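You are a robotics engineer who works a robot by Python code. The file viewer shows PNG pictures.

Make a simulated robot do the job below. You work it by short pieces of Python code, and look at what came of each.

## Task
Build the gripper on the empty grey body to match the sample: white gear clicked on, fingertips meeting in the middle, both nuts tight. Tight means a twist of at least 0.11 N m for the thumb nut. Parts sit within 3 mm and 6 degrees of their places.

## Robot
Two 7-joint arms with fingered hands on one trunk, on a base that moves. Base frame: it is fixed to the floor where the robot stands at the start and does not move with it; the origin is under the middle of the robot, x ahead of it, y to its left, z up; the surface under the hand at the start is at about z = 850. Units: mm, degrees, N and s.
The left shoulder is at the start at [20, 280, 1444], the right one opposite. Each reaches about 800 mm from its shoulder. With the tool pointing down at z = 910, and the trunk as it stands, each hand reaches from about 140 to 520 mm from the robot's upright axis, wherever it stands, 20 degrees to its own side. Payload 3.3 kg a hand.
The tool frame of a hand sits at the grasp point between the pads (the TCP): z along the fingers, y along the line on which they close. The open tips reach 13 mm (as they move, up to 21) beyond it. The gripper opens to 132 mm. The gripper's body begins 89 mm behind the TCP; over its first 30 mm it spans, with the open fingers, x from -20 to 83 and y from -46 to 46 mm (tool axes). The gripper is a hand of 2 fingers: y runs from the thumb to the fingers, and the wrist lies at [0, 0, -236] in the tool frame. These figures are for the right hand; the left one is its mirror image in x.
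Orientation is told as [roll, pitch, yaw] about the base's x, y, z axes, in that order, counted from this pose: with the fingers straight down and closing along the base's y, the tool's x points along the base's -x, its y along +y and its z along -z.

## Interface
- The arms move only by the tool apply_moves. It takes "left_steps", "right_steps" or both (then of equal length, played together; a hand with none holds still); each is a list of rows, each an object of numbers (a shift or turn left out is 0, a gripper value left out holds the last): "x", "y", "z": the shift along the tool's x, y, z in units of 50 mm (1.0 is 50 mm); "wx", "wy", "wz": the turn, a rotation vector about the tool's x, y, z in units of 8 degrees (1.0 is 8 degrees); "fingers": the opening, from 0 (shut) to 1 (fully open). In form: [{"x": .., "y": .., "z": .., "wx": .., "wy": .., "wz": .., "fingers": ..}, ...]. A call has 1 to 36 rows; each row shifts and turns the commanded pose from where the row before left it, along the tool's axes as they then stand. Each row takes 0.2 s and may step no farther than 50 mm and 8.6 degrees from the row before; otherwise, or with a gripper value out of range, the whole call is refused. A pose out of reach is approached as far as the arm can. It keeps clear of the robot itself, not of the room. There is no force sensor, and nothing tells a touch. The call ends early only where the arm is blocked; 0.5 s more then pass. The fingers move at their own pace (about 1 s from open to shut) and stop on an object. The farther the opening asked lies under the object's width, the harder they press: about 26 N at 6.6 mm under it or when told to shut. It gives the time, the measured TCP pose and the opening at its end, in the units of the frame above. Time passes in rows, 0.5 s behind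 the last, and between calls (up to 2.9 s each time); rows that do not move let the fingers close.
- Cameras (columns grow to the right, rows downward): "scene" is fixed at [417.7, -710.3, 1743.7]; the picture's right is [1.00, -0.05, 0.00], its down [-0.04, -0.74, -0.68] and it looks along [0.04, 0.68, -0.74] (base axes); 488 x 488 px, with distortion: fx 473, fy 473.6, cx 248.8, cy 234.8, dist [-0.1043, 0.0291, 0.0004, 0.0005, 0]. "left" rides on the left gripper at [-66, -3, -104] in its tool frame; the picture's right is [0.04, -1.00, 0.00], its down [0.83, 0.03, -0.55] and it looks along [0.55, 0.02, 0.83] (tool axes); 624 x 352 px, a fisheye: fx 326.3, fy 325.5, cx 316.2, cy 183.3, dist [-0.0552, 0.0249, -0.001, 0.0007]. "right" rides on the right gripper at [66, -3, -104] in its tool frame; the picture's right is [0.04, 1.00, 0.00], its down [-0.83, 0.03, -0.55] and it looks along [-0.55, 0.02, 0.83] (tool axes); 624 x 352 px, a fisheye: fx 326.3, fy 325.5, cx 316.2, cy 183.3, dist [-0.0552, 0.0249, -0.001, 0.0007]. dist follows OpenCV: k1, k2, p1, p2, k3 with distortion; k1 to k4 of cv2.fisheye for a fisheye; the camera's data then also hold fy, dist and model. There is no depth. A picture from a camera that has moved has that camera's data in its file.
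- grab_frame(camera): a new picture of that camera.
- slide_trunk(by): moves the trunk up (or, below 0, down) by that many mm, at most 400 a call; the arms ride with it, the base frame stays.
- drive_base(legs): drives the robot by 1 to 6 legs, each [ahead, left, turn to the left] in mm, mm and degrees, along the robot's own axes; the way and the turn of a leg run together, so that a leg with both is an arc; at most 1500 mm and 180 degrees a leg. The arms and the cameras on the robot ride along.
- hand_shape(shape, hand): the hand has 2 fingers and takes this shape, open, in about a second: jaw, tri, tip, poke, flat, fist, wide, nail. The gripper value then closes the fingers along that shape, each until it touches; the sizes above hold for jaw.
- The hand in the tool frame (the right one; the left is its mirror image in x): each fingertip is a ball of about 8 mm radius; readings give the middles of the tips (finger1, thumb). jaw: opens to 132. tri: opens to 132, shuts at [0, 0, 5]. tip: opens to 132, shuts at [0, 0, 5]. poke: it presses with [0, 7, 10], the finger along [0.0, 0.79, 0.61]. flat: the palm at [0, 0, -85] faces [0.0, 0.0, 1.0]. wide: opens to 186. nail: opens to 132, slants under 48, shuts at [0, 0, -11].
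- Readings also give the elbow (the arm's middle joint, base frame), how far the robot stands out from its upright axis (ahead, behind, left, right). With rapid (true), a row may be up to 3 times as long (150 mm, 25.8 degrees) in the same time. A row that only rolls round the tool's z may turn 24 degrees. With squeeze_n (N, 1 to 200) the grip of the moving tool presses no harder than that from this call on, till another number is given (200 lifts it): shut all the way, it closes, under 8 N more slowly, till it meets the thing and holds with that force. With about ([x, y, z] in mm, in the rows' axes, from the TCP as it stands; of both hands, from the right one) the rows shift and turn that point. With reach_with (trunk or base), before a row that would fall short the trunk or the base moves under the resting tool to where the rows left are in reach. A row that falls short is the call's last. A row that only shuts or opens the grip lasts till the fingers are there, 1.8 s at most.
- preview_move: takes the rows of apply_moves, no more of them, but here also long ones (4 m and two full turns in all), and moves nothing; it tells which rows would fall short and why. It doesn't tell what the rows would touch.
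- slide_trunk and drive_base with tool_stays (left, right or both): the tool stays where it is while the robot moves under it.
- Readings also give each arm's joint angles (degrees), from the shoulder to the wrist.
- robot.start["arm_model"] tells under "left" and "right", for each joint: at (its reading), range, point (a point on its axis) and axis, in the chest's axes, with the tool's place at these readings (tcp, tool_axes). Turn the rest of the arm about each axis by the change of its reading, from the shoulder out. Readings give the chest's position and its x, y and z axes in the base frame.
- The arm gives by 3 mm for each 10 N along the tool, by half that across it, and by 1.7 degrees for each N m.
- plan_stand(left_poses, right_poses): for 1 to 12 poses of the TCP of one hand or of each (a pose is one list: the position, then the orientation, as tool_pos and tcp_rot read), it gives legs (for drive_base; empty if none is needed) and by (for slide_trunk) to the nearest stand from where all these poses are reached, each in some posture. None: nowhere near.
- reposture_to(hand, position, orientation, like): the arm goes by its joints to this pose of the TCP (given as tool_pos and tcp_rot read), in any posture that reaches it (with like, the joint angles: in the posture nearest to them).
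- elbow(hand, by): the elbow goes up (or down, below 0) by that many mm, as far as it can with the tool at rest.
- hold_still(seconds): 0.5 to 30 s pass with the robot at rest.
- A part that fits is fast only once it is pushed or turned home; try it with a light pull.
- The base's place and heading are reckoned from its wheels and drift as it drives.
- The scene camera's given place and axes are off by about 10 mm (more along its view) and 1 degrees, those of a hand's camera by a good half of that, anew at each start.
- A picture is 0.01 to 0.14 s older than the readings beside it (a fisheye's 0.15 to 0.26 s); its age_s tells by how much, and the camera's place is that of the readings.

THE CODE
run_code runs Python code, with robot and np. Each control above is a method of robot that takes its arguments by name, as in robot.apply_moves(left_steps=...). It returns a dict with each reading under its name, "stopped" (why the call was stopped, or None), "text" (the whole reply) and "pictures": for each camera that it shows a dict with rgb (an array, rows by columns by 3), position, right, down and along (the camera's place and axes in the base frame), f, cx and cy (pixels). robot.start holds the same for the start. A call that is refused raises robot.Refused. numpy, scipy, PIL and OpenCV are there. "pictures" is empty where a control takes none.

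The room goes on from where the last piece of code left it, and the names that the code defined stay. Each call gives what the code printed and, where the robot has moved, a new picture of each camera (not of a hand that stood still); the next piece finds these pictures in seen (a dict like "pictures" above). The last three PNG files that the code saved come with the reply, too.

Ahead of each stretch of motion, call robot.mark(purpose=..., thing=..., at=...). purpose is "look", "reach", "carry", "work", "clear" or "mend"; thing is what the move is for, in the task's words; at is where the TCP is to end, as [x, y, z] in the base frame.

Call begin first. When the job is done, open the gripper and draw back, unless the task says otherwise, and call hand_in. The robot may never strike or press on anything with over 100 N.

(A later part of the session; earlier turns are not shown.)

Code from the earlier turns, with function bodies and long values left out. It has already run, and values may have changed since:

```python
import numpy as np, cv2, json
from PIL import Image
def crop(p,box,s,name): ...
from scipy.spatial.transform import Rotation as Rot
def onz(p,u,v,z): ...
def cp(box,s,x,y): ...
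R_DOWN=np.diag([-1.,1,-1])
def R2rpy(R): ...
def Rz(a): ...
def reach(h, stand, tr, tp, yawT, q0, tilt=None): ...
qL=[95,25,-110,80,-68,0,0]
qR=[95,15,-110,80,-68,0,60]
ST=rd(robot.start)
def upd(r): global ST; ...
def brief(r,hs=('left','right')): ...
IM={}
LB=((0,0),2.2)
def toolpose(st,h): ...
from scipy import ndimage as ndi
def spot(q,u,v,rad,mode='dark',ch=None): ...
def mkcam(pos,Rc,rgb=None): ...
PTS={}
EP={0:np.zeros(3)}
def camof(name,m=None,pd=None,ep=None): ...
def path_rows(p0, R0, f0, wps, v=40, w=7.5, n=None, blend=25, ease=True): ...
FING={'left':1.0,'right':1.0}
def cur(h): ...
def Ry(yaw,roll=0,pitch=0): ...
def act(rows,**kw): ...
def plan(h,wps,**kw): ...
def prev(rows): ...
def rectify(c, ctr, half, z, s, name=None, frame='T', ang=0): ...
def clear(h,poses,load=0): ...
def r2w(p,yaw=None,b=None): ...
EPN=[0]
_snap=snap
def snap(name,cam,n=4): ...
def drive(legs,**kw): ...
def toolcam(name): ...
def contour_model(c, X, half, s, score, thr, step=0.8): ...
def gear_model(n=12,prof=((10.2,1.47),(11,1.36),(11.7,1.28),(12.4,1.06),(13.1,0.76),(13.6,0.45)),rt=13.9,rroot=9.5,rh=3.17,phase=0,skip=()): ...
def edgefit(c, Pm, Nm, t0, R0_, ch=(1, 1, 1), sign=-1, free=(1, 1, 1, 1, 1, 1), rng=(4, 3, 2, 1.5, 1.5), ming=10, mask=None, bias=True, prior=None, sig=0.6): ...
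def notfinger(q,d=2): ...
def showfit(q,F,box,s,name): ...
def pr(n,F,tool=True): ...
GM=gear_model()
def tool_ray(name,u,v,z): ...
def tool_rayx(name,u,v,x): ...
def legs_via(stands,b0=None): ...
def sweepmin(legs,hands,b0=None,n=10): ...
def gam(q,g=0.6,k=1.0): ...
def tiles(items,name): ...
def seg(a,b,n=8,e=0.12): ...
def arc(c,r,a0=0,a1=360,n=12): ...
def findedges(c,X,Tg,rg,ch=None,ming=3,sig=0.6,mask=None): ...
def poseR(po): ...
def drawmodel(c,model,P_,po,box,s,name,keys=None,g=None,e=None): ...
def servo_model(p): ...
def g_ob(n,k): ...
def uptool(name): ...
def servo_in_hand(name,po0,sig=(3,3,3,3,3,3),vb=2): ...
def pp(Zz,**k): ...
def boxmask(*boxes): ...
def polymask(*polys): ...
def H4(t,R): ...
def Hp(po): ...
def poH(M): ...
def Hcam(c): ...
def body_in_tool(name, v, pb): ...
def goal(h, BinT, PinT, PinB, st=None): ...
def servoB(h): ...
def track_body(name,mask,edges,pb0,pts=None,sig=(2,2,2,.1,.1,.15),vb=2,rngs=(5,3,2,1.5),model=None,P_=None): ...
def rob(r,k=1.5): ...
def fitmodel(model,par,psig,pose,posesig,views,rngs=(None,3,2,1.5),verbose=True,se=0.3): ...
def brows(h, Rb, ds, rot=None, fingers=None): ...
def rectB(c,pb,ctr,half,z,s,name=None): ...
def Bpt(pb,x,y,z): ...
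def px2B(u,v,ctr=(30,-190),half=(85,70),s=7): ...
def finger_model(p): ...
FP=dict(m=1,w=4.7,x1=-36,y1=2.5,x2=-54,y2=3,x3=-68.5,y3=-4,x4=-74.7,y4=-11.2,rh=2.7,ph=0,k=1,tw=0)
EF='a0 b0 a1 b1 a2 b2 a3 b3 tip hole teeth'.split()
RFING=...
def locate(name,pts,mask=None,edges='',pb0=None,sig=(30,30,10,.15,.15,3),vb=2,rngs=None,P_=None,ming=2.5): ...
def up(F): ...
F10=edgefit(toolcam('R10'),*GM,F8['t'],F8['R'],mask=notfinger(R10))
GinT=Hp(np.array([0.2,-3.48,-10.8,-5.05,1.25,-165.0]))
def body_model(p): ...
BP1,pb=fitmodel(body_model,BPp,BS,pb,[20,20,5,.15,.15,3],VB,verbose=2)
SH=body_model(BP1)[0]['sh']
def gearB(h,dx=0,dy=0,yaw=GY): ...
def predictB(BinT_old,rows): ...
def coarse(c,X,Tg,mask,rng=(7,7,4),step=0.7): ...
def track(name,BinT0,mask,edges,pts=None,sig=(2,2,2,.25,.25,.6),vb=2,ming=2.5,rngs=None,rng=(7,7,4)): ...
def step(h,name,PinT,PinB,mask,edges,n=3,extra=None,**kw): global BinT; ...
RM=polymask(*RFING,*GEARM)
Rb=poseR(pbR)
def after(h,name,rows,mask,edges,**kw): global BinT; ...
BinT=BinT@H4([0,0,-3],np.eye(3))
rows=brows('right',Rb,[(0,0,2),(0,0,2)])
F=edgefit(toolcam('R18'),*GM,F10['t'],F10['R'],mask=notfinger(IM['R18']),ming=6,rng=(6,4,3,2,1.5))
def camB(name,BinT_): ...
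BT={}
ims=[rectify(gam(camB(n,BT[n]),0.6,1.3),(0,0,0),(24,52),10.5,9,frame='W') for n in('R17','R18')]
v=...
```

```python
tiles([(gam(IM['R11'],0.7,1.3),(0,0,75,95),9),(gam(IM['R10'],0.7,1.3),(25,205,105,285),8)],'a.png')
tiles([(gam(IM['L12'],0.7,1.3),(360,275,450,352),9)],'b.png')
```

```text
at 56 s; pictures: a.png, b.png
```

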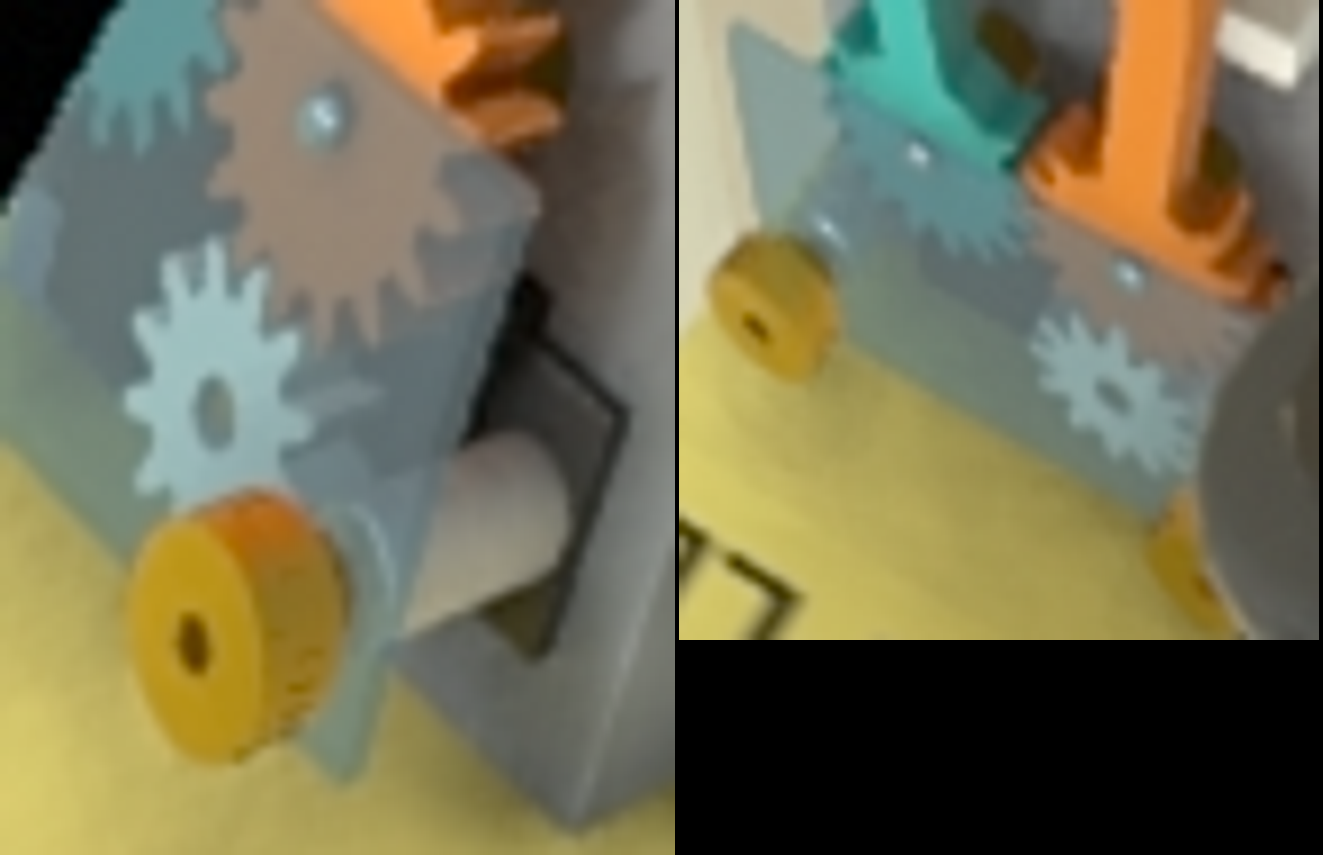

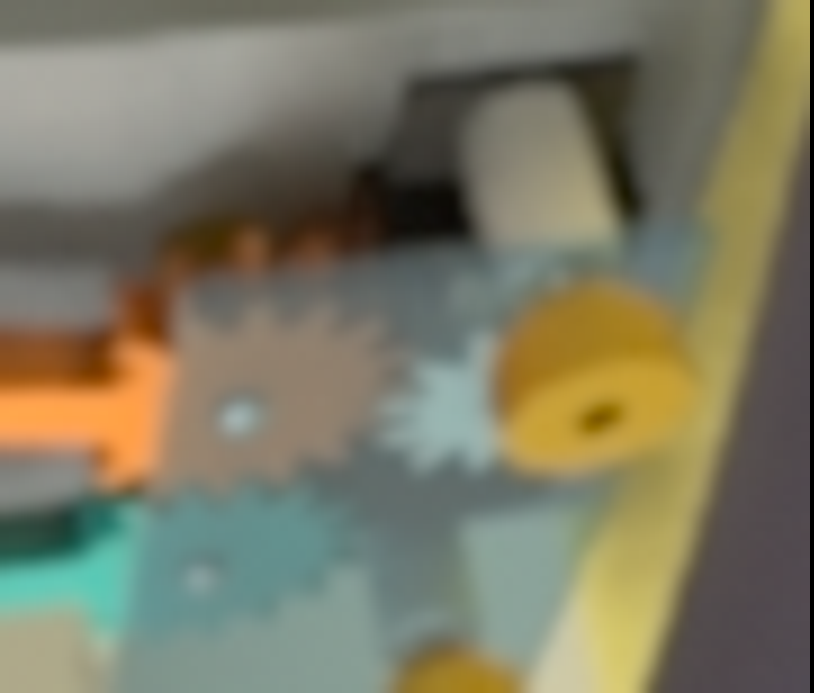

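```python
robot.mark(purpose='clear',thing='white gear',at=[600,-300,965])
rows=brows('right',Rb,[(0,0,-2.5),(0,0,-3)])+[{'fingers':36/132},{}]+brows('right',Rb,[(0,0,6),(0,0,14),(0,0,16),(0,0,8)])
r=act({'right':rows})
v,B0=after('right','R19',rows,polymask(*RFING),'front back left right rf rb rl b1 b2',vb=1,rng=(7,7,7))
cb=camB('R19',BinT)
F=edgefit(cb,*GM,[SH[0],SH[1],20],Rz(-4.5),ming=6,rng=(4,3,2,1.5));pr('gear in body',F,False)
showfit(gam(IM['R19'],0.8,1.1),F,(180,0,480,210),4.5,'a.png');
```

```text
t 58.7 stopped None base [167.2, -372.5, 31.4] chest [173.4, -369.9, 1260.3]
right [599.3, -300.4, 960.3] [-5.3, 0.3, 61.9] w 36.8 tips [[0.6, 25.8, 4.8], [-0.1, -25.9, 5.6]] q [110.4, 9.5, -120.1, 95.1, -66.3, 14.0, 53.0] el [583.5, -474.3, 1348.6]
pose [ -5.57  -7.86 -68.57   3.89   3.12 -40.58] sd [0.07 0.06 0.14 0.16 0.15 0.1 ] cost 20.1
gear in body t [-0.44 11.71 20.18] eul [ 0.03  0.72 -4.36] sd [0.19 0.11 0.46 0.39 0.36 0.11] n 192 rms 0.26 bias 0.28
at 59 s; pictures: scene, right, a.png
```

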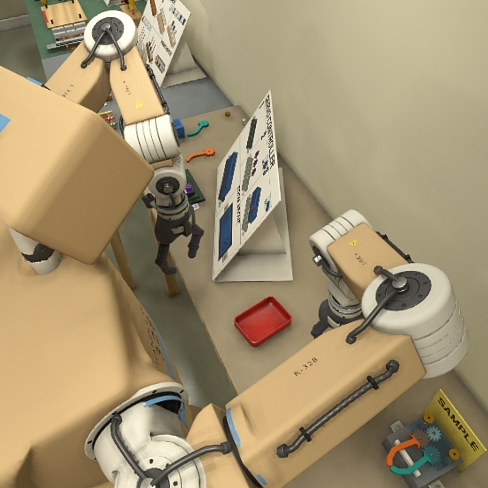

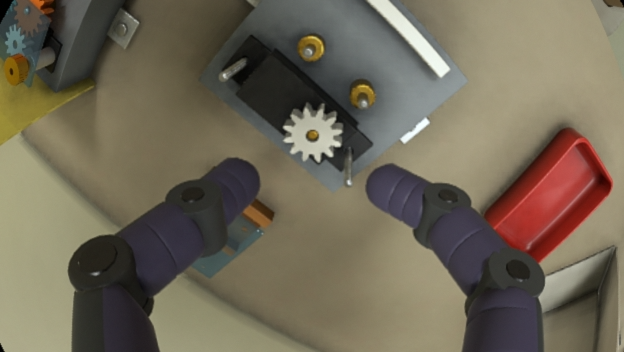

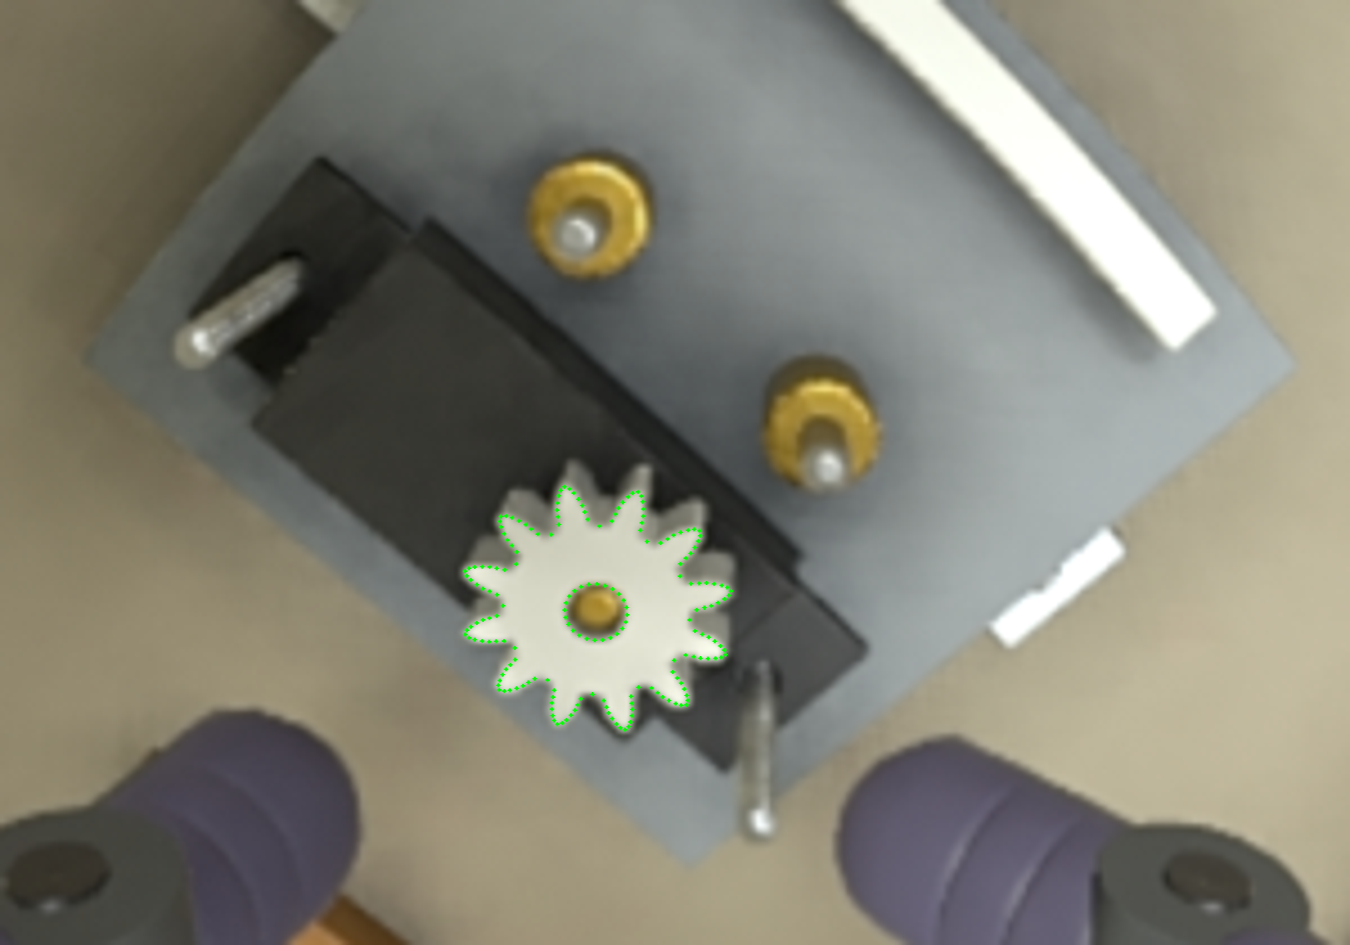

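```python
WG=F['t'].copy()
pcR,RcR=r2w((262,-185,990),100)
rowsR,poses=path_rows(*cur('right'),0,[(pcR,RcR,None)],v=45,w=8.3);print(len(rowsR),clear('right',poses));prev({'right':rowsR})
for via in [[(30,110,45)],[(-40,-150,25),(30,110,45)],[(-50,-200,15),(30,110,45)],[(-70,-100,25),(30,110,45)]]:
    legs=legs_via(via);print(via,np.round(legs),sweepmin(legs,{'left':(*cur('left'),0),'right':(pcR,RcR,0)}))
print(reach('right',(30,110,45),-180,(462,308,850),173,qR),reach('left',(40,130,0),-180,(507,436,850),45,qL))
```

```text
10 {'sign': 113}
every row is in reach
right fingertips at the last pose, as now bent (base frame): [[467.0, -412.0, 986.0], [506.0, -377.0, 986.0]]
[(30, 110, 45)] [[252. 462.  35.]] {'left': 96, 'right': -16}
[(-40, -150, 25), (30, 110, 45)] [[ 21. 265.  15.]
 [208. 174.  20.]] {'left': 96, 'right': 57}
[(-50, -200, 15), (30, 110, 45)] [[-23. 218.   5.]
 [227. 231.  30.]] {'left': 96, 'right': 51}
[(-70, -100, 25), (30, 110, 45)] [[  7. 321.  15.]
 [203. 115.  20.]] {'left': 96, 'right': 70}
(array([  99.,   -0., -145.,   73.,  -38.,   23.,  -48.]), np.float64(0.0), array([ 438.,  143., 1285.])) (array([  95.,   21., -139.,   68.,  -46.,   21.,  -81.]), np.float64(0.0), array([ 341.,  492., 1270.]))
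at 59 s; pictures: scene
```

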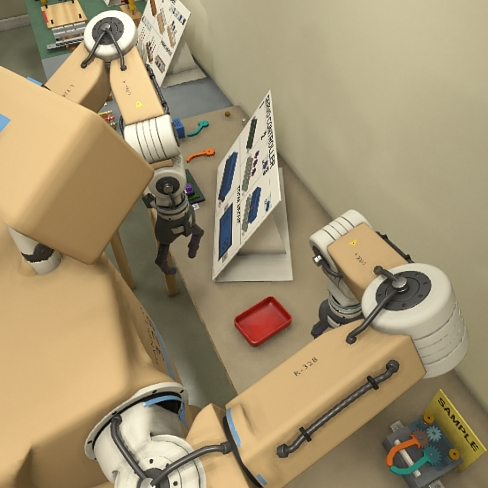

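```python
robot.mark(purpose='reach',thing='orange finger',at=[318,455,850])
r=act({'right':rowsR})
legs=legs_via([(-40,-150,25),(30,110,45)]);print(sweepmin(legs,{'left':(*cur('left'),0),'right':(*cur('right'),0)}))
r=drive(legs)
R20=snap('R20','right',4);crop(R20,(0,0,624,352),2.2,'a.png');
```

```text
t 61.2 stopped None base [167.2, -372.5, 31.4] chest [174.4, -369.9, 1264.4]
right [488.4, -395.6, 993.1] [-0.5, -0.1, 131.5] w 36.8 tips [[0.6, 25.8, 4.8], [-0.1, -25.9, 5.6]] q [120.8, 21.6, -117.0, 137.7, -59.8, 7.8, 11.3] el [587.6, -544.3, 1394.7]
{'left': 96, 'right': 58}
t 65.2 stopped None base [-17.8, 112.9, 66.6] chest [-13.0, 120.0, 1266.0]
left [-72.0, 419.8, 997.9] [-0.1, 0.2, 172.1] w 38.2 tips [[-0.3, 28.3, 5.2], [-0.6, -28.4, 5.2]] q [119.1, 20.5, -112.4, 137.4, -62.8, 9.4, 39.3] el [-234.9, 508.5, 1390.6]
right [257.9, 281.8, 991.6] [-0.1, -0.1, 167.0] w 36.8 tips [[0.6, 25.8, 4.8], [-0.1, -25.9, 5.6]] q [120.7, 21.6, -117.0, 137.4, -59.8, 8.0, 11.2] el [427.0, 222.3, 1395.9]
at 65 s; pictures: scene, right, left, a.png
```

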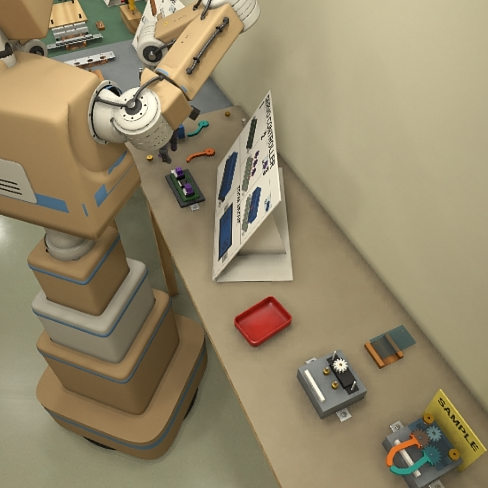

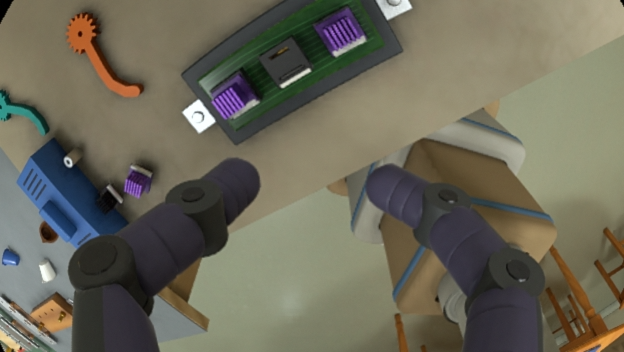

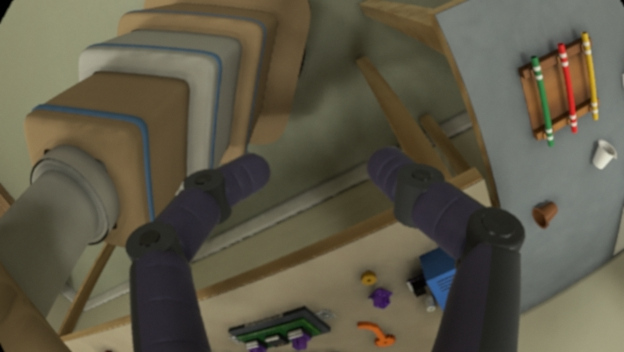

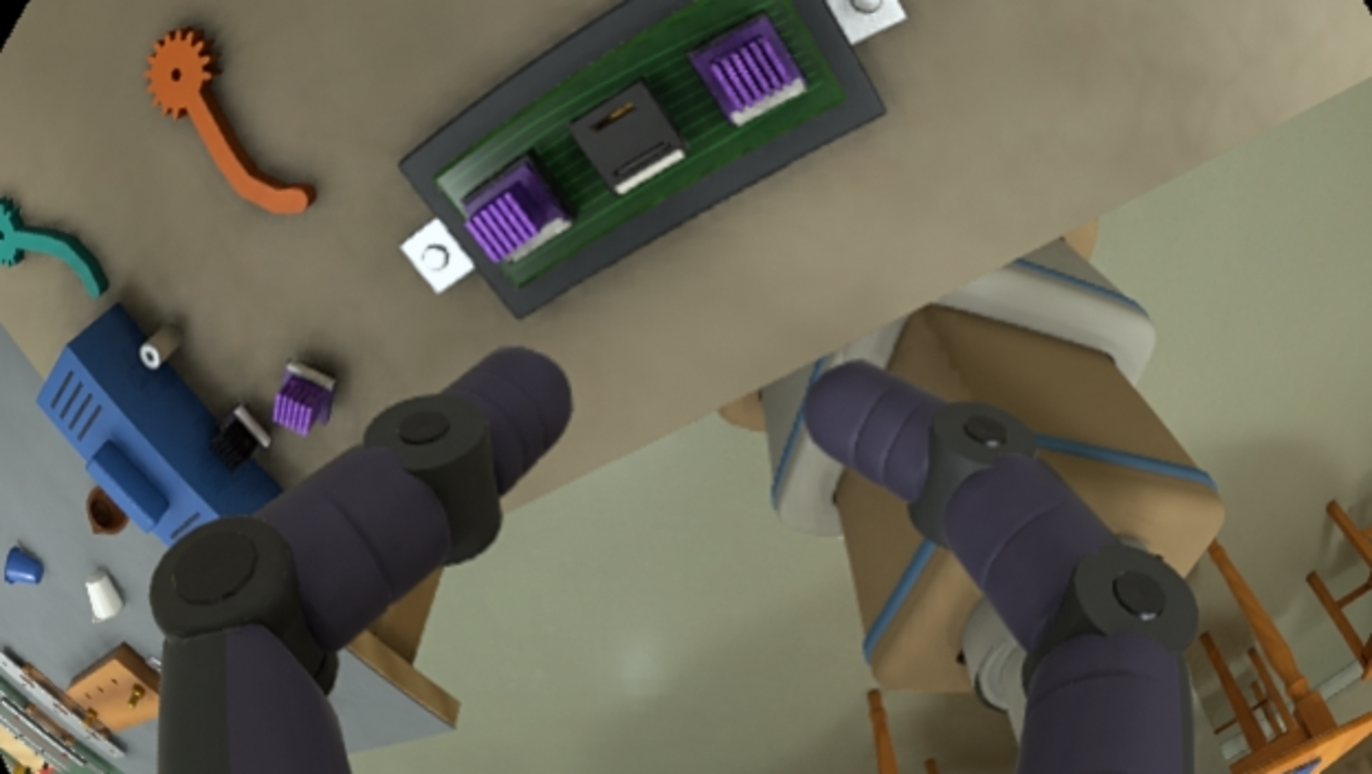

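```python
EP[EPN[0]]=np.zeros(3)
c20=camof('R20');o20=onz(c20,*spot(R20,*cp(*LB,176,74),4,ch=[1,0,0]),858.3);t20=onz(c20,*cp(*LB,297,201),858.3);print(o20,t20,np.degrees(np.arctan2(*(t20-o20)[1::-1]))%360,PTS['orange'])
FS=dict(w=.5,x1=0,y1=2,x2=3,y2=2,x3=3,y3=3,x4=2,y4=0,rh=.5,ph=2,k=.03,tw=.3)
VO=[dict(name='L0',c=camof('L0'),edges='a0 b0 a1 b1 a2 b2 a3 b3 tip'.split(),pts={'hole':g_ob('L0','orange')},ch=(1,0,-1),sp=.2),
    dict(name='L2',c=camof('L2'),edges='a0 b0 hole teeth'.split(),ch=(1,0,0)),
    dict(name='R20',c=c20,edges=EF,pts={'hole':spot(R20,*cp(*LB,176,74),4,ch=[1,0,0]),'tip':cp(*LB,297,201)},sig=[20,20,1.2,.15,.15,2],ch=(1,0,0))]
FP1,poO=fitmodel(finger_model,FP,FS,[*PTS['orange'][:2],858.3,0,0,21.9],[3,3,.5,.02,.02,3],VO,verbose=2)
a=drawmodel(VO[2]['cf'],finger_model,FP1,poO,(55,5,160,110),8,'a.png')
r=upd(robot.hand_shape(shape='nail',hand='right'));FING['right']=1.0;brief(r,['right'])
```

```text
[351.35 455.17 858.3 ] [286.26 419.16 858.3 ] 208.9560627523217 [344.01 461.04 858.84]
Traceback (most recent call last):
  File "code68", line 8, in <module>
    FP1,poO=fitmodel(finger_model,FP,FS,[*PTS['orange'][:2],858.3,0,0,21.9],[3,3,.5,.02,.02,3],VO,verbose=2)
            ~~~~~~~~^^^^^^^^^^^^^^^^^^^^^^^^^^^^^^^^^^^^^^^^^^^^^^^^^^^^^^^^^^^^^^^^^^^^^^^^^^^^^^^^^^^^^^^^
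  File "code45", line 37, in fitmodel
    so=least_squares(f,x,x_scale='jac',max_nfev=25);x=so.x
  File "code45", line 27, in f
    e,nu,ok=E;r_=((proj(c,np.vstack([cur_[k][0] for k in v['edges']])@R.T+po[:3])-e)*nu).sum(1);res.append(rob(r_[ok]/se)/1.5)
                   ~~~~~~~~~~~~~~~~~~~~~~~~~~~~~~~~~~~~~~~~~~~~~~~~~~~~~~~~~~~~~~^~
ValueError: operands could not be broadcast together with shapes (102,2) (108,2)
at 65 s; pictures: none, as the robot has not moved
```

```python
def finger_model(p):
    m=p['m'];w=p['w'];K=np.array([[0,0,0],[p['x1'],m*p['y1'],0],[p['x2'],m*p['y2'],0],[p['x3'],m*p['y3'],0],[p['x4'],m*p['y4'],0]],float);cu={}
    for i in range(4):
        d=K[i+1]-K[i];L=np.linalg.norm(d);d/=L;n=np.array([-d[1],d[0],0]);a=K[i]+d*(15 if i==0 else 0)
        for s,nm in((1,'a'),(-1,'b')): cu[nm+str(i)]=seg(a+s*w*n,K[i+1]+s*w*n,8 if i<2 else 5,0.1 if i<2 else 0.25)
    an=np.degrees(np.arctan2(d[1],d[0]));cu['tip']=arc(K[4],w,an-75,an+75,8);cu['hole']=arc((0,0,0),p['rh'],n=14)
    Pm=[];Tg=[]
    for a in (np.arange(-6,7)*22.5 if m>0 else np.arange(-5.5,6)*22.5):
        Rm=Rz(a+p['ph'])
        for r_,w_,sl in((14.6,1.55,.12),(15.8,1.36,.25),(17,0.86,.5)):
            for sg in(1,-1): Pm.append(Rm@[r_*p['k'],sg*(w_+p['tw']),0]);Tg.append(Rm@np.array([1,-sg*sl,0])/np.hypot(1,sl))
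    cu['teeth']=(np.array(Pm),np.array(Tg))
    return dict(hole=np.zeros(3),tip=K[4]),cu
FS['k']=0
FP1,poO=fitmodel(finger_model,FP,FS,[*PTS['orange'][:2],858.3,0,0,21.9],[3,3,.5,.02,.02,3],VO,verbose=2)
a=drawmodel(VO[2]['cf'],finger_model,FP1,poO,(55,5,160,110),8,'a.png')
r=upd(robot.hand_shape(shape='nail',hand='right'));FING['right']=1.0;brief(r,['right'])
```

```text
{'w': (4.68, 0.05), 'y1': (3.08, 0.16), 'x2': (-53.31, 0.72), 'y2': (4.06, 0.22), 'x3': (-67.41, 0.67), 'y3': (-3.39, 0.64), 'x4': (-73.25, 0.33), 'rh': (2.22, 0.07), 'ph': (0.23, 0.23), 'tw': (0.06, 0.04)}
L0 [-0.03  0.11  0.06  0.01  0.    0.03] {'.hole': [-0.0, -0.0], 'a0': (8, -0.09), 'b0': (8, -0.09), 'a1': (8, 0.2), 'b1': (8, 0.15), 'a2': (5, -0.03), 'b2': (5, 0.08), 'a3': (5, -0.11), 'b3': (5, 0.18), 'tip': (8, -0.16)}
L2 [ 0.03 -0.1  -0.63  0.   -0.   -0.03] {'a0': (2, -0.62), 'b0': (1, -0.61), 'hole': (14, -0.1), 'teeth': (78, 0.01)}
R20 [-4.12  4.85  0.39  0.01 -0.01  0.99] {'.hole': [0.0, 0.1], '.tip': [-0.4, -0.2], 'a0': (8, -0.14), 'b0': (8, -0.23), 'a1': (8, 0.25), 'b1': (8, 0.2), 'a2': (5, 0.07), 'b2': (5, -0.02), 'a3': (5, -0.0), 'b3': (5, 0.02), 'tip': (8, -0.06), 'hole': (14, 0.17), 'teeth': (76, 0.0)}
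pose [344.06 460.86 858.37   0.     0.    21.16] sd [0.79 0.79 0.49 0.02 0.02 0.23] cost 38.0
t 66.1 stopped None base [-17.7, 112.6, 66.6] chest [-12.2, 119.6, 1263.9]
right [258.4, 282.3, 991.1] [-0.2, -0.1, 167.0] w 131.4 tips [[0.1, 73.6, 6.3], [1.0, -73.2, 4.6]] q [120.7, 21.6, -117.0, 137.5, -59.8, 8.0, 11.2] el [427.0, 222.3, 1395.9]
at 66 s; pictures: scene, right, a.png
```

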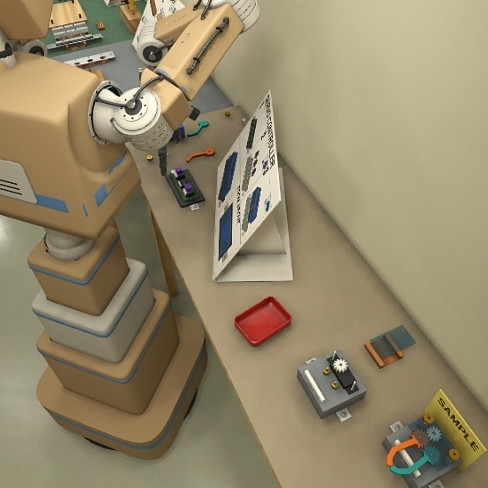

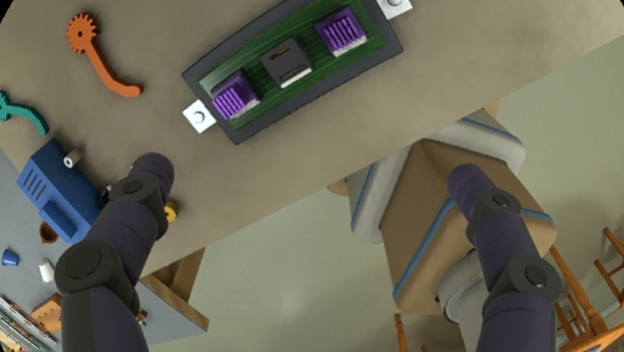

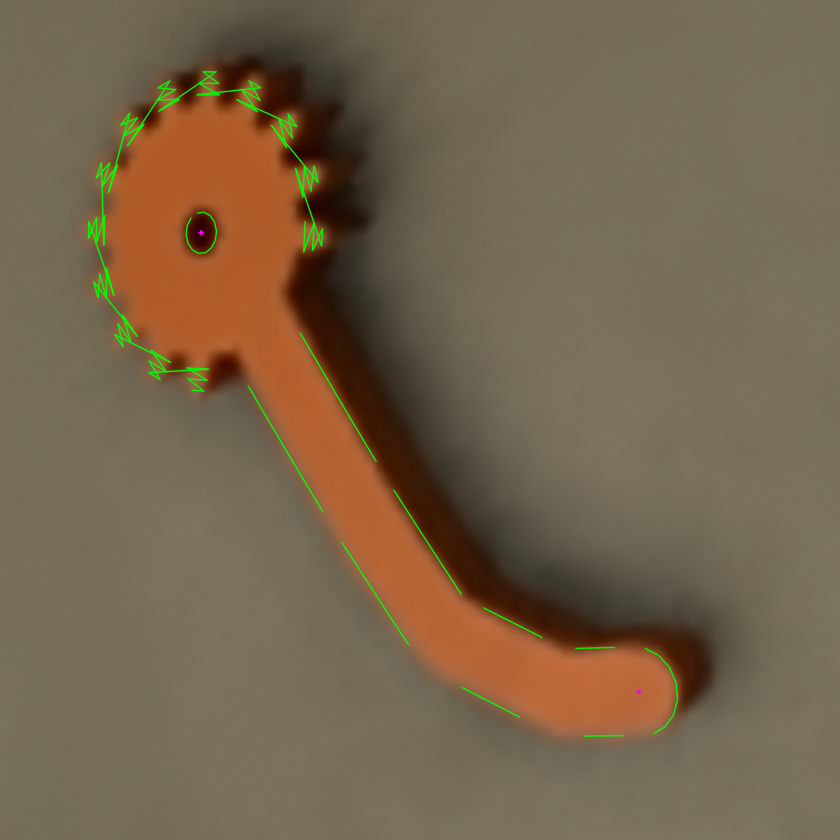

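```python
OinT=body_in_tool('R20',VO[2],poO)
def gripF(z,m=1,d=28): # pose of the flipped tool frame in the finger's frame; camera over the gear end
    return H4([-d,m*d*0.0856,z],Rz(175.1 if m>0 else 4.9))
def goalT(h,XinT,TinX,st=None):
    p,R=toolpose(st or ST,h);G=H4(p,R@R_DOWN)@XinT@TinX;return G[:3,3],G[:3,:3]@R_DOWN
def level(R): return Ry(R2rpy(R)[2])
p2,R2_=goalT('right',OinT,gripF(23));R2_=level(R2_);print(p2,R2rpy(R2_))
rows,poses=path_rows(*cur('right'),1.0,[(p2+[-8,-22,55],R2_,0.4),(p2,R2_,24/132)],v=40);print(len(rows),clear('right',poses))
if prev({'right':rows}):
    r=act({'right':rows},squeeze_n=5)
    R21=snap('R21','right',6);crop(R21,(130,0,500,290),3.7,'a.png')
```

```text
[324.56 448.74 880.85] [   0.      0.   -164.72]
8 {'poster': 37, 'wall': 117, 'bluebox': 46}
every row is in reach
right fingertips at the last pose, as now bent (base frame): [[344.0, 378.0, 875.0], [305.0, 519.0, 876.0]]
t 68.2 stopped None base [-17.7, 112.7, 66.6] chest [-11.3, 119.9, 1268.1]
right [326.2, 449.8, 879.5] [-0.1, -0.2, -164.7] w 44.8 tips [[0.6, 23.4, -11.4], [0.1, -29.5, -9.7]] q [97.1, 10.6, -126.0, 77.0, -57.0, 13.6, -60.2] el [393.4, 278.6, 1283.7]
at 68 s; pictures: scene, right, a.png
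```

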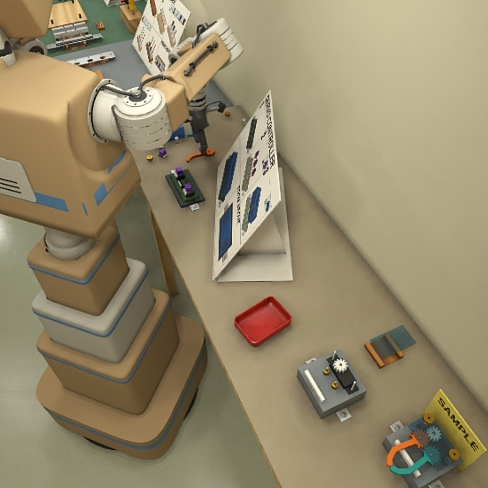

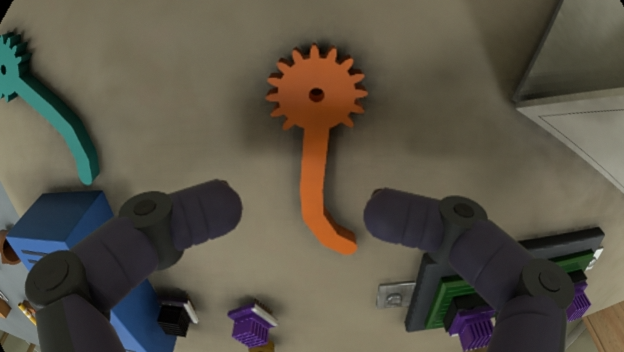

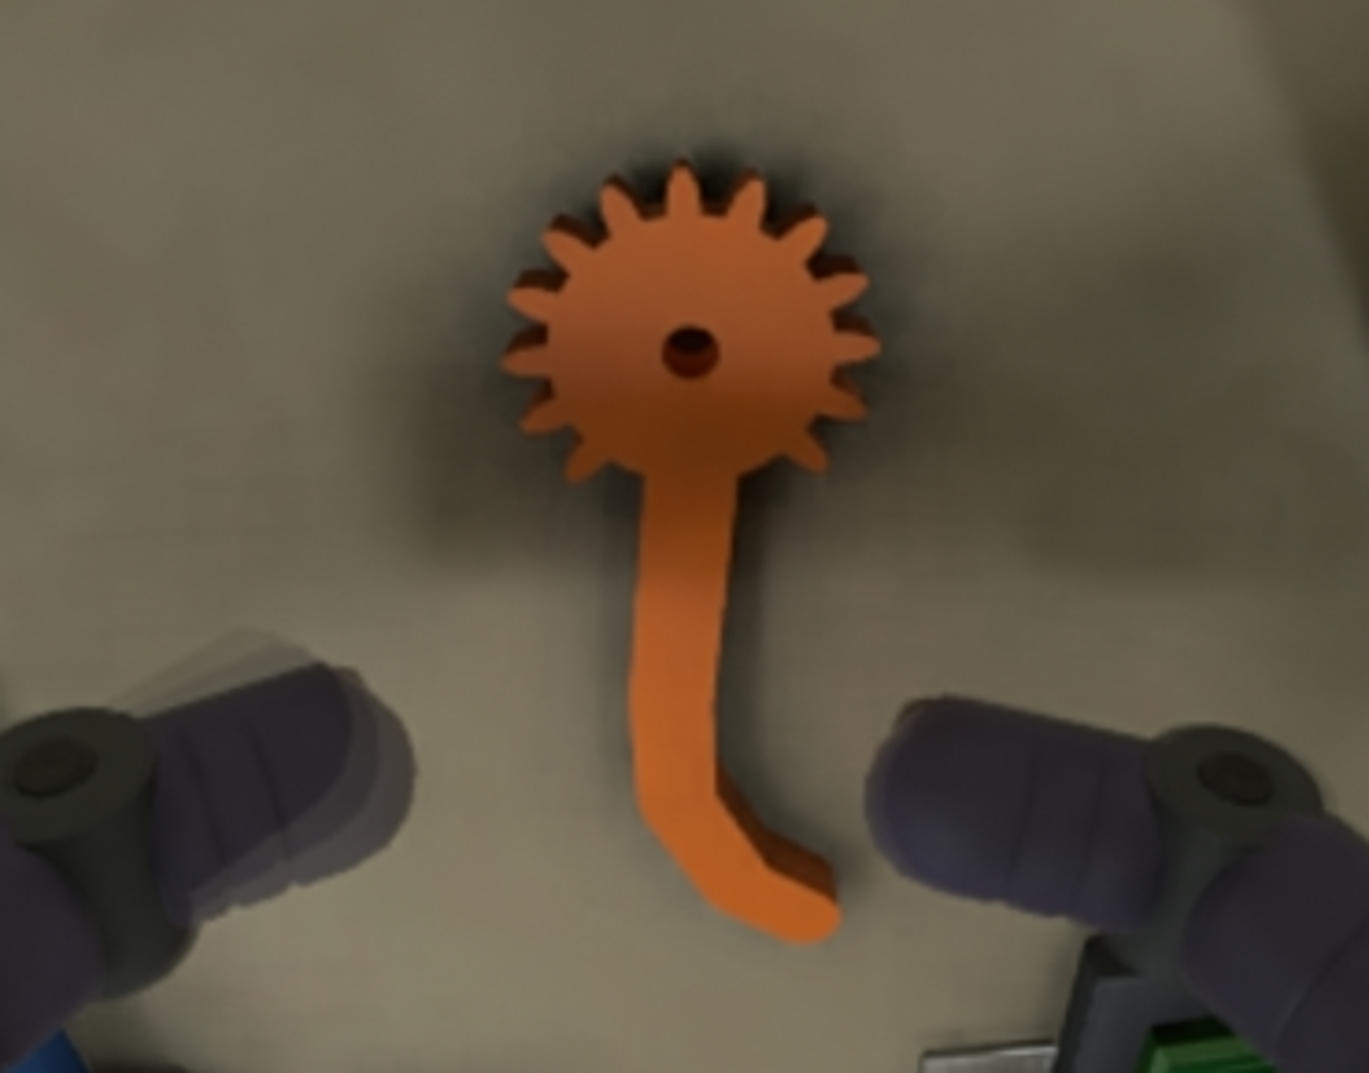

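```python
fr=[]
for i in range(6):
    r_=robot.grab_frame(camera='right');p_=r_['pictures']['right'];fr.append(p_);print(p_['age_s'],p_['position'],end=' | ')
Image.fromarray(np.vstack([np.hstack([np.array(crop(f,(110,160,500,260),1.8,'tmp.jpg')) for f in fr[k:k+2]]) for k in(0,2,4)])).save('a.png')
print(robot.preview_move(right_steps=[{}])['text'])
```

```text
0.258 [389.5 468.3 983.1] | 0.258 [389.5 468.3 983.1] | 0.258 [389.5 468.3 983.1] | 0.258 [389.5 468.3 983.1] | 0.258 [389.5 468.3 983.1] | 0.258 [389.5 468.3 983.1] | every row is in reach
right fingertips at the last pose, as now bent (base frame): [[330.0, 428.0, 892.0], [318.0, 474.0, 893.0]]
at 68 s; pictures: scene, a.png
```

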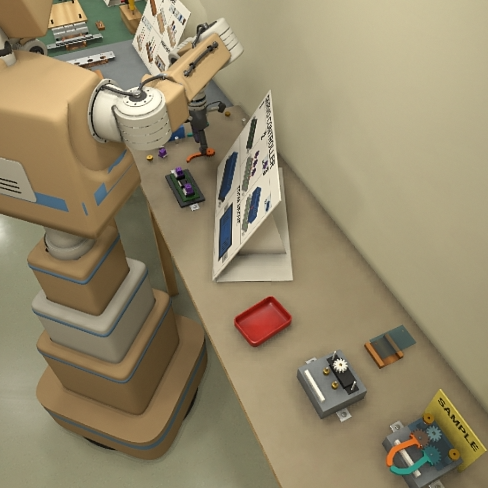

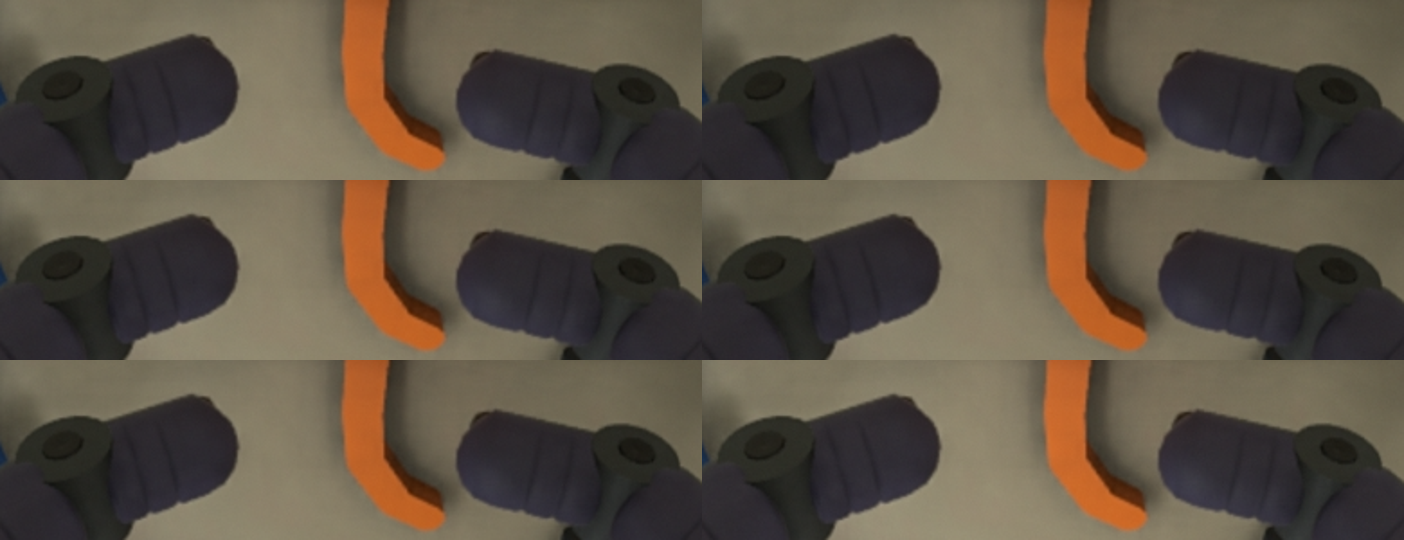

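```python
def snap(name,cam,n=4):
    for i in range(4): robot.grab_frame(camera=cam)
    q=_snap(name,cam,n); q['ep']=EPN[0]; return q
R21=snap('R21','right',6)
def fit_in_tool(name,model,P_,X0,edges,sig=(5,5,5,.2,.2,3),mask=None,pts=None,rngs=(8,4,2,1.5),ch=None,vb=1,psig={},ming=3):
    v=dict(name=name,c=uptool(name),edges=edges,mask=mask,pts=pts,sig=[1e-3]*6,ch=ch,ming=ming)
    P2,po=fitmodel(model,P_,psig,poH(X0),sig,[v],rngs=((None,)+rngs if pts else rngs),verbose=vb);v['po']=po;v['P']=P2
    return Hp(po),v
def leveled(name,X):
    Ru=toolpose(IM[name]['st'],IM[name]['cam'])[1]@R_DOWN;z=Ru.T@[0,0,1.]
    return H4(X[:3,3],Rot.from_rotvec(np.cross(X[:3,2],z)).as_matrix()@X[:3,:3])
X0=leveled('R21',predictB(OinT,rows));print(poH(X0))
OinT,v=fit_in_tool('R21',finger_model,FP1,X0,EF,pts={'hole':(316.3,95.0),'tip':(347,245)},ch=(1,0,0),rngs=(3,2,1.5),vb=2)
VO.append(dict(name='R21',c=camof('R21'),edges=EF,pts={'hole':(316.3,95.0),'tip':(347,245)},sig=[20,20,1.,.15,.15,2],ch=(1,0,0)))
FP1,poO=fitmodel(finger_model,FP,FS,poO,[3,3,.5,.02,.02,3],VO,verbose=1)
OinT,v=fit_in_tool('R21',finger_model,FP1,OinT,EF,ch=(1,0,0),rngs=(2,1.5),vb=1)
drawmodel(v['cf'],finger_model,FP1,v['po'],(230,30,420,270),4.5,'a.png')
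print('tool in finger frame',poH(np.linalg.inv(OinT)))
```

```text
[ -28.11   -0.04  -23.     -0.12   -0.19 -175.1 ]
R21 [-0. -0. -0. -0.  0.  0.] {'.hole': [-0.2, -0.4], '.tip': [-0.6, 2.4], 'a0': (8, -0.15), 'b0': (7, -0.5), 'a1': (8, 0.6), 'b1': (8, 0.0), 'a2': (5, 0.21), 'b2': (5, -0.29), 'a3': (5, 0.42), 'b3': (5, 0.12), 'tip': (8, 0.11), 'hole': (13, 1.11), 'teeth': (78, -0.05)}
pose [ -26.6     0.06  -21.16   -0.11    0.06 -175.22] sd [0.09 0.02 0.26 0.17 0.14 0.04] cost 67.7
{'w': (4.58, 0.03), 'y1': (3.17, 0.08), 'x2': (-52.94, 0.42), 'y2': (4.2, 0.11), 'x3': (-67.69, 0.43), 'y3': (-3.42, 0.34), 'x4': (-73.15, 0.28), 'rh': (2.51, 0.04), 'ph': (0.24, 0.12), 'tw': (-0.01, 0.03)}
pose [344.07 460.86 858.62   0.     0.    21.17] sd [0.79 0.79 0.46 0.02 0.02 0.17] cost 87.5
pose [ -26.76    0.07  -20.7    -0.14   -0.04 -175.13] sd [0.09 0.02 0.26 0.17 0.14 0.04] cost 32.9
tool in finger frame [-26.64   2.29  20.72  -0.13  -0.05 175.13]
at 68 s; pictures: a.png
```

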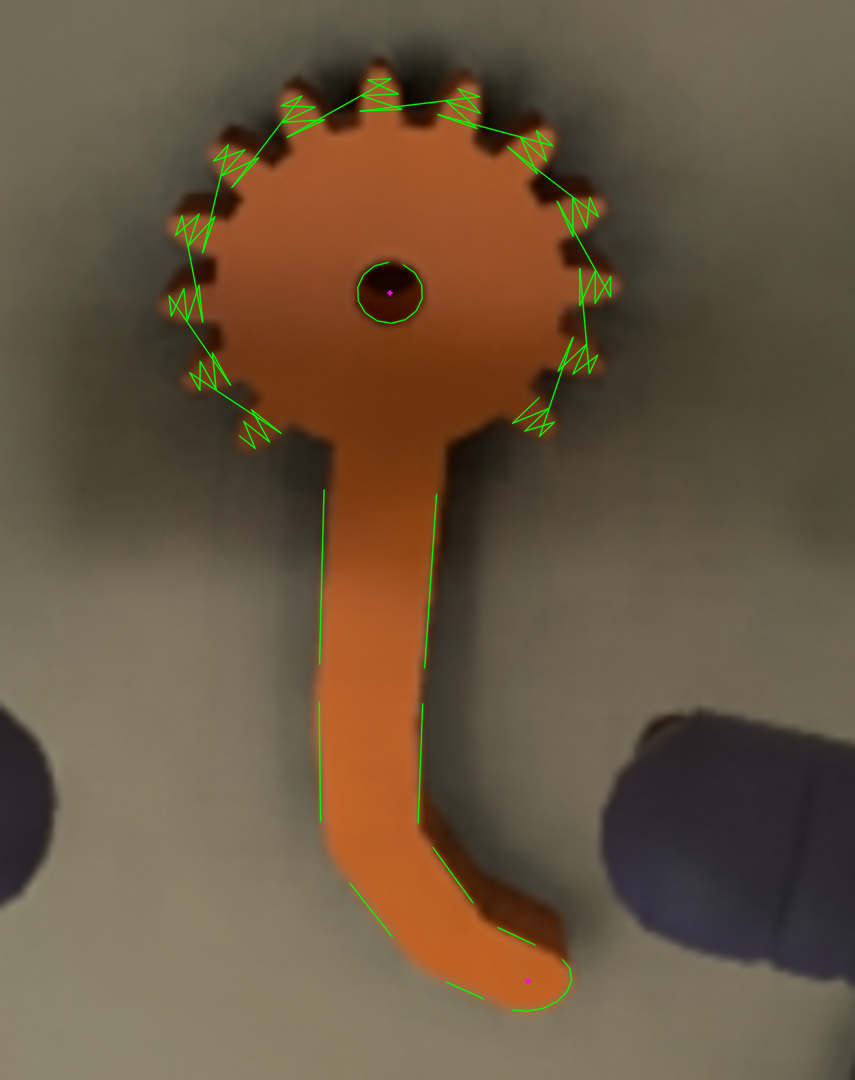

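```python
print([tool_rayx('R21',376.3,189.6,x) for x in(3,5,7)],tool_rayx('R21',388,215.5,0),tool_rayx('R21',216,207,0),tool_rayx('R21',463,210,10),tool_rayx('R21',145,207,10))
p2,R2_=goalT('right',OinT,gripF(-6));R2_=level(R2_)
rows=plan('right',[(p2,R2_,24/132)],v=9)+[{}]
r=act({'right':rows})
R22=snap('R22','right',4)
OinT,v=fit_in_tool('R22',finger_model,FP1,leveled('R22',predictB(OinT,rows)),'a0 b0 a3 b3 tip hole teeth'.split(),ch=(1,0,0),rngs=(6,4,2,1.5),mask=notfinger(R22))
print('tool in finger frame',poH(np.linalg.inv(OinT)))
drawmodel(v['cf'],finger_model,FP1,v['po'],(130,40,500,320),3.7,'a.png',g=(0.7,1.2));
```

```text
[array([ 3.  , 20.45, -1.39]), array([ 5.  , 19.68, -4.34]), array([ 7.  , 18.91, -7.29])] [ -0.    23.12 -10.98] [  0.   -30.17  -9.58] [ 10.    42.19 -20.76] [ 10.   -46.43 -24.09]
t 70.1 stopped None base [-17.7, 112.7, 66.6] chest [-11.5, 119.7, 1268.1]
right [321.8, 449.4, 853.8] [0.1, 0.1, -164.7] w 24.7 tips [[0.4, 19.9, -10.7], [-0.4, -20.5, -10.4]] q [93.7, 8.9, -126.9, 74.2, -55.3, 12.0, -60.4] el [386.7, 282.0, 1267.0]
pose [ -28.52    0.54    5.67    0.06    0.09 -174.71] sd [0.19 0.04 0.52 0.19 0.2  0.1 ] cost 27.3
tool in finger frame [-28.34   3.16  -5.72   0.05   0.1  174.71]
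at 70 s; pictures: scene, right, a.png
```

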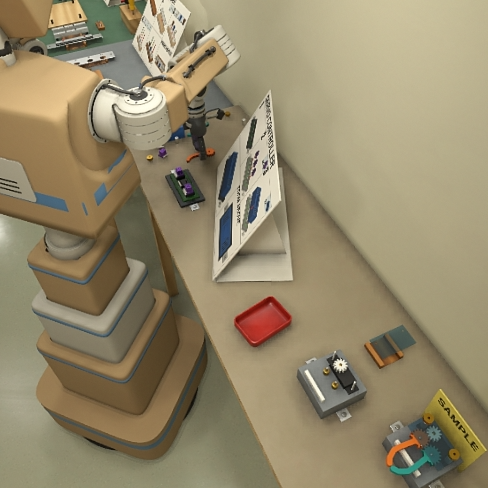

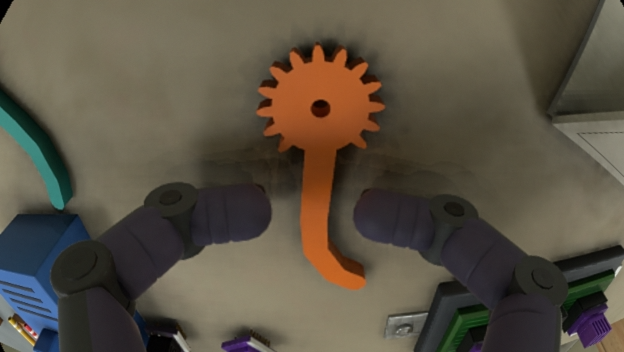

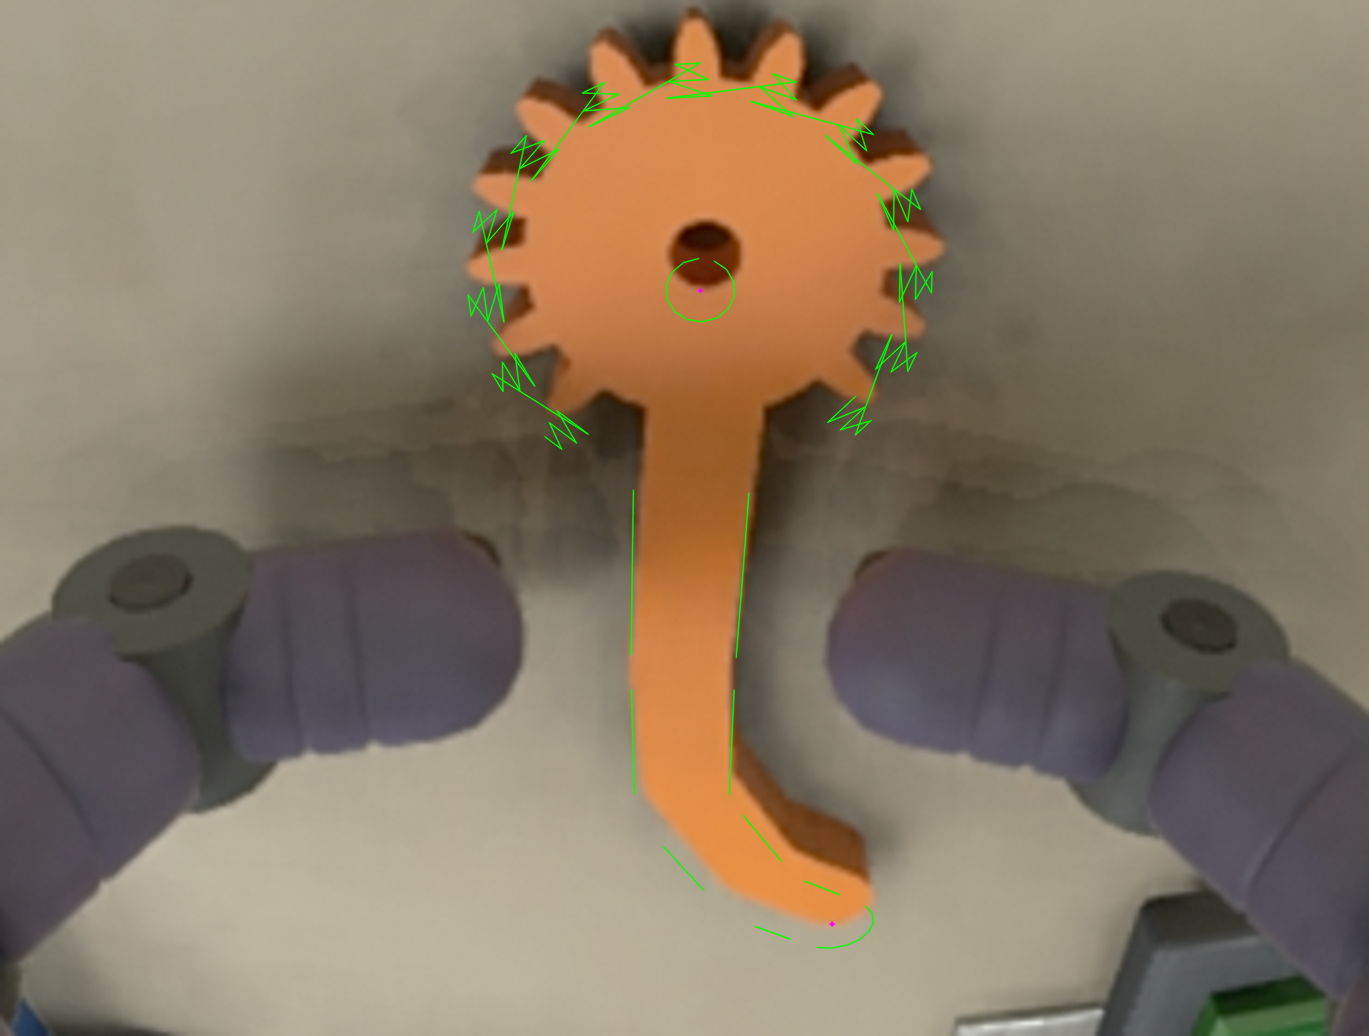

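```python
def fitC(name,model,P_,X0,edges,mask=None,rng=(7,7,4),**kw):
    cu=model(P_)[1];R=X0[:3,:3];X=np.vstack([cu[k][0] for k in edges])@R.T+X0[:3,3];Tg=np.vstack([cu[k][1] for k in edges])@R.T
    X0=X0.copy();X0[:3,3]+=coarse(uptool(name),X,Tg,mask,rng);kw.setdefault('rngs',(3,2,1.5,1.5))
    return fit_in_tool(name,model,P_,X0,edges,mask=mask,**kw)
OinT,v=fitC('R22',finger_model,FP1,leveled('R22',OinT),EF,ch=(1,0,0),mask=notfinger(R22),vb=2)
print('tool in finger frame',poH(np.linalg.inv(OinT)))
drawmodel(v['cf'],finger_model,FP1,v['po'],(130,40,500,320),3.7,'a.png',g=(0.7,1.2));
```

```text
R22 [-0. -0.  0. -0.  0.  0.] {'a0': (7, -0.2), 'b0': (7, -0.49), 'a1': (8, 0.26), 'b1': (8, 0.01), 'a2': (5, 0.11), 'b2': (5, -0.09), 'a3': (5, -0.09), 'b3': (5, -0.1), 'tip': (8, 0.05), 'hole': (14, 0.4), 'teeth': (77, -0.01)}
pose [ -30.59    0.86    3.65    0.11    0.17 -175.05] sd [0.07 0.02 0.18 0.16 0.11 0.04] cost 36.4
tool in finger frame [-30.39   3.49  -3.75   0.1    0.18 175.05]
at 70 s; pictures: a.png
```

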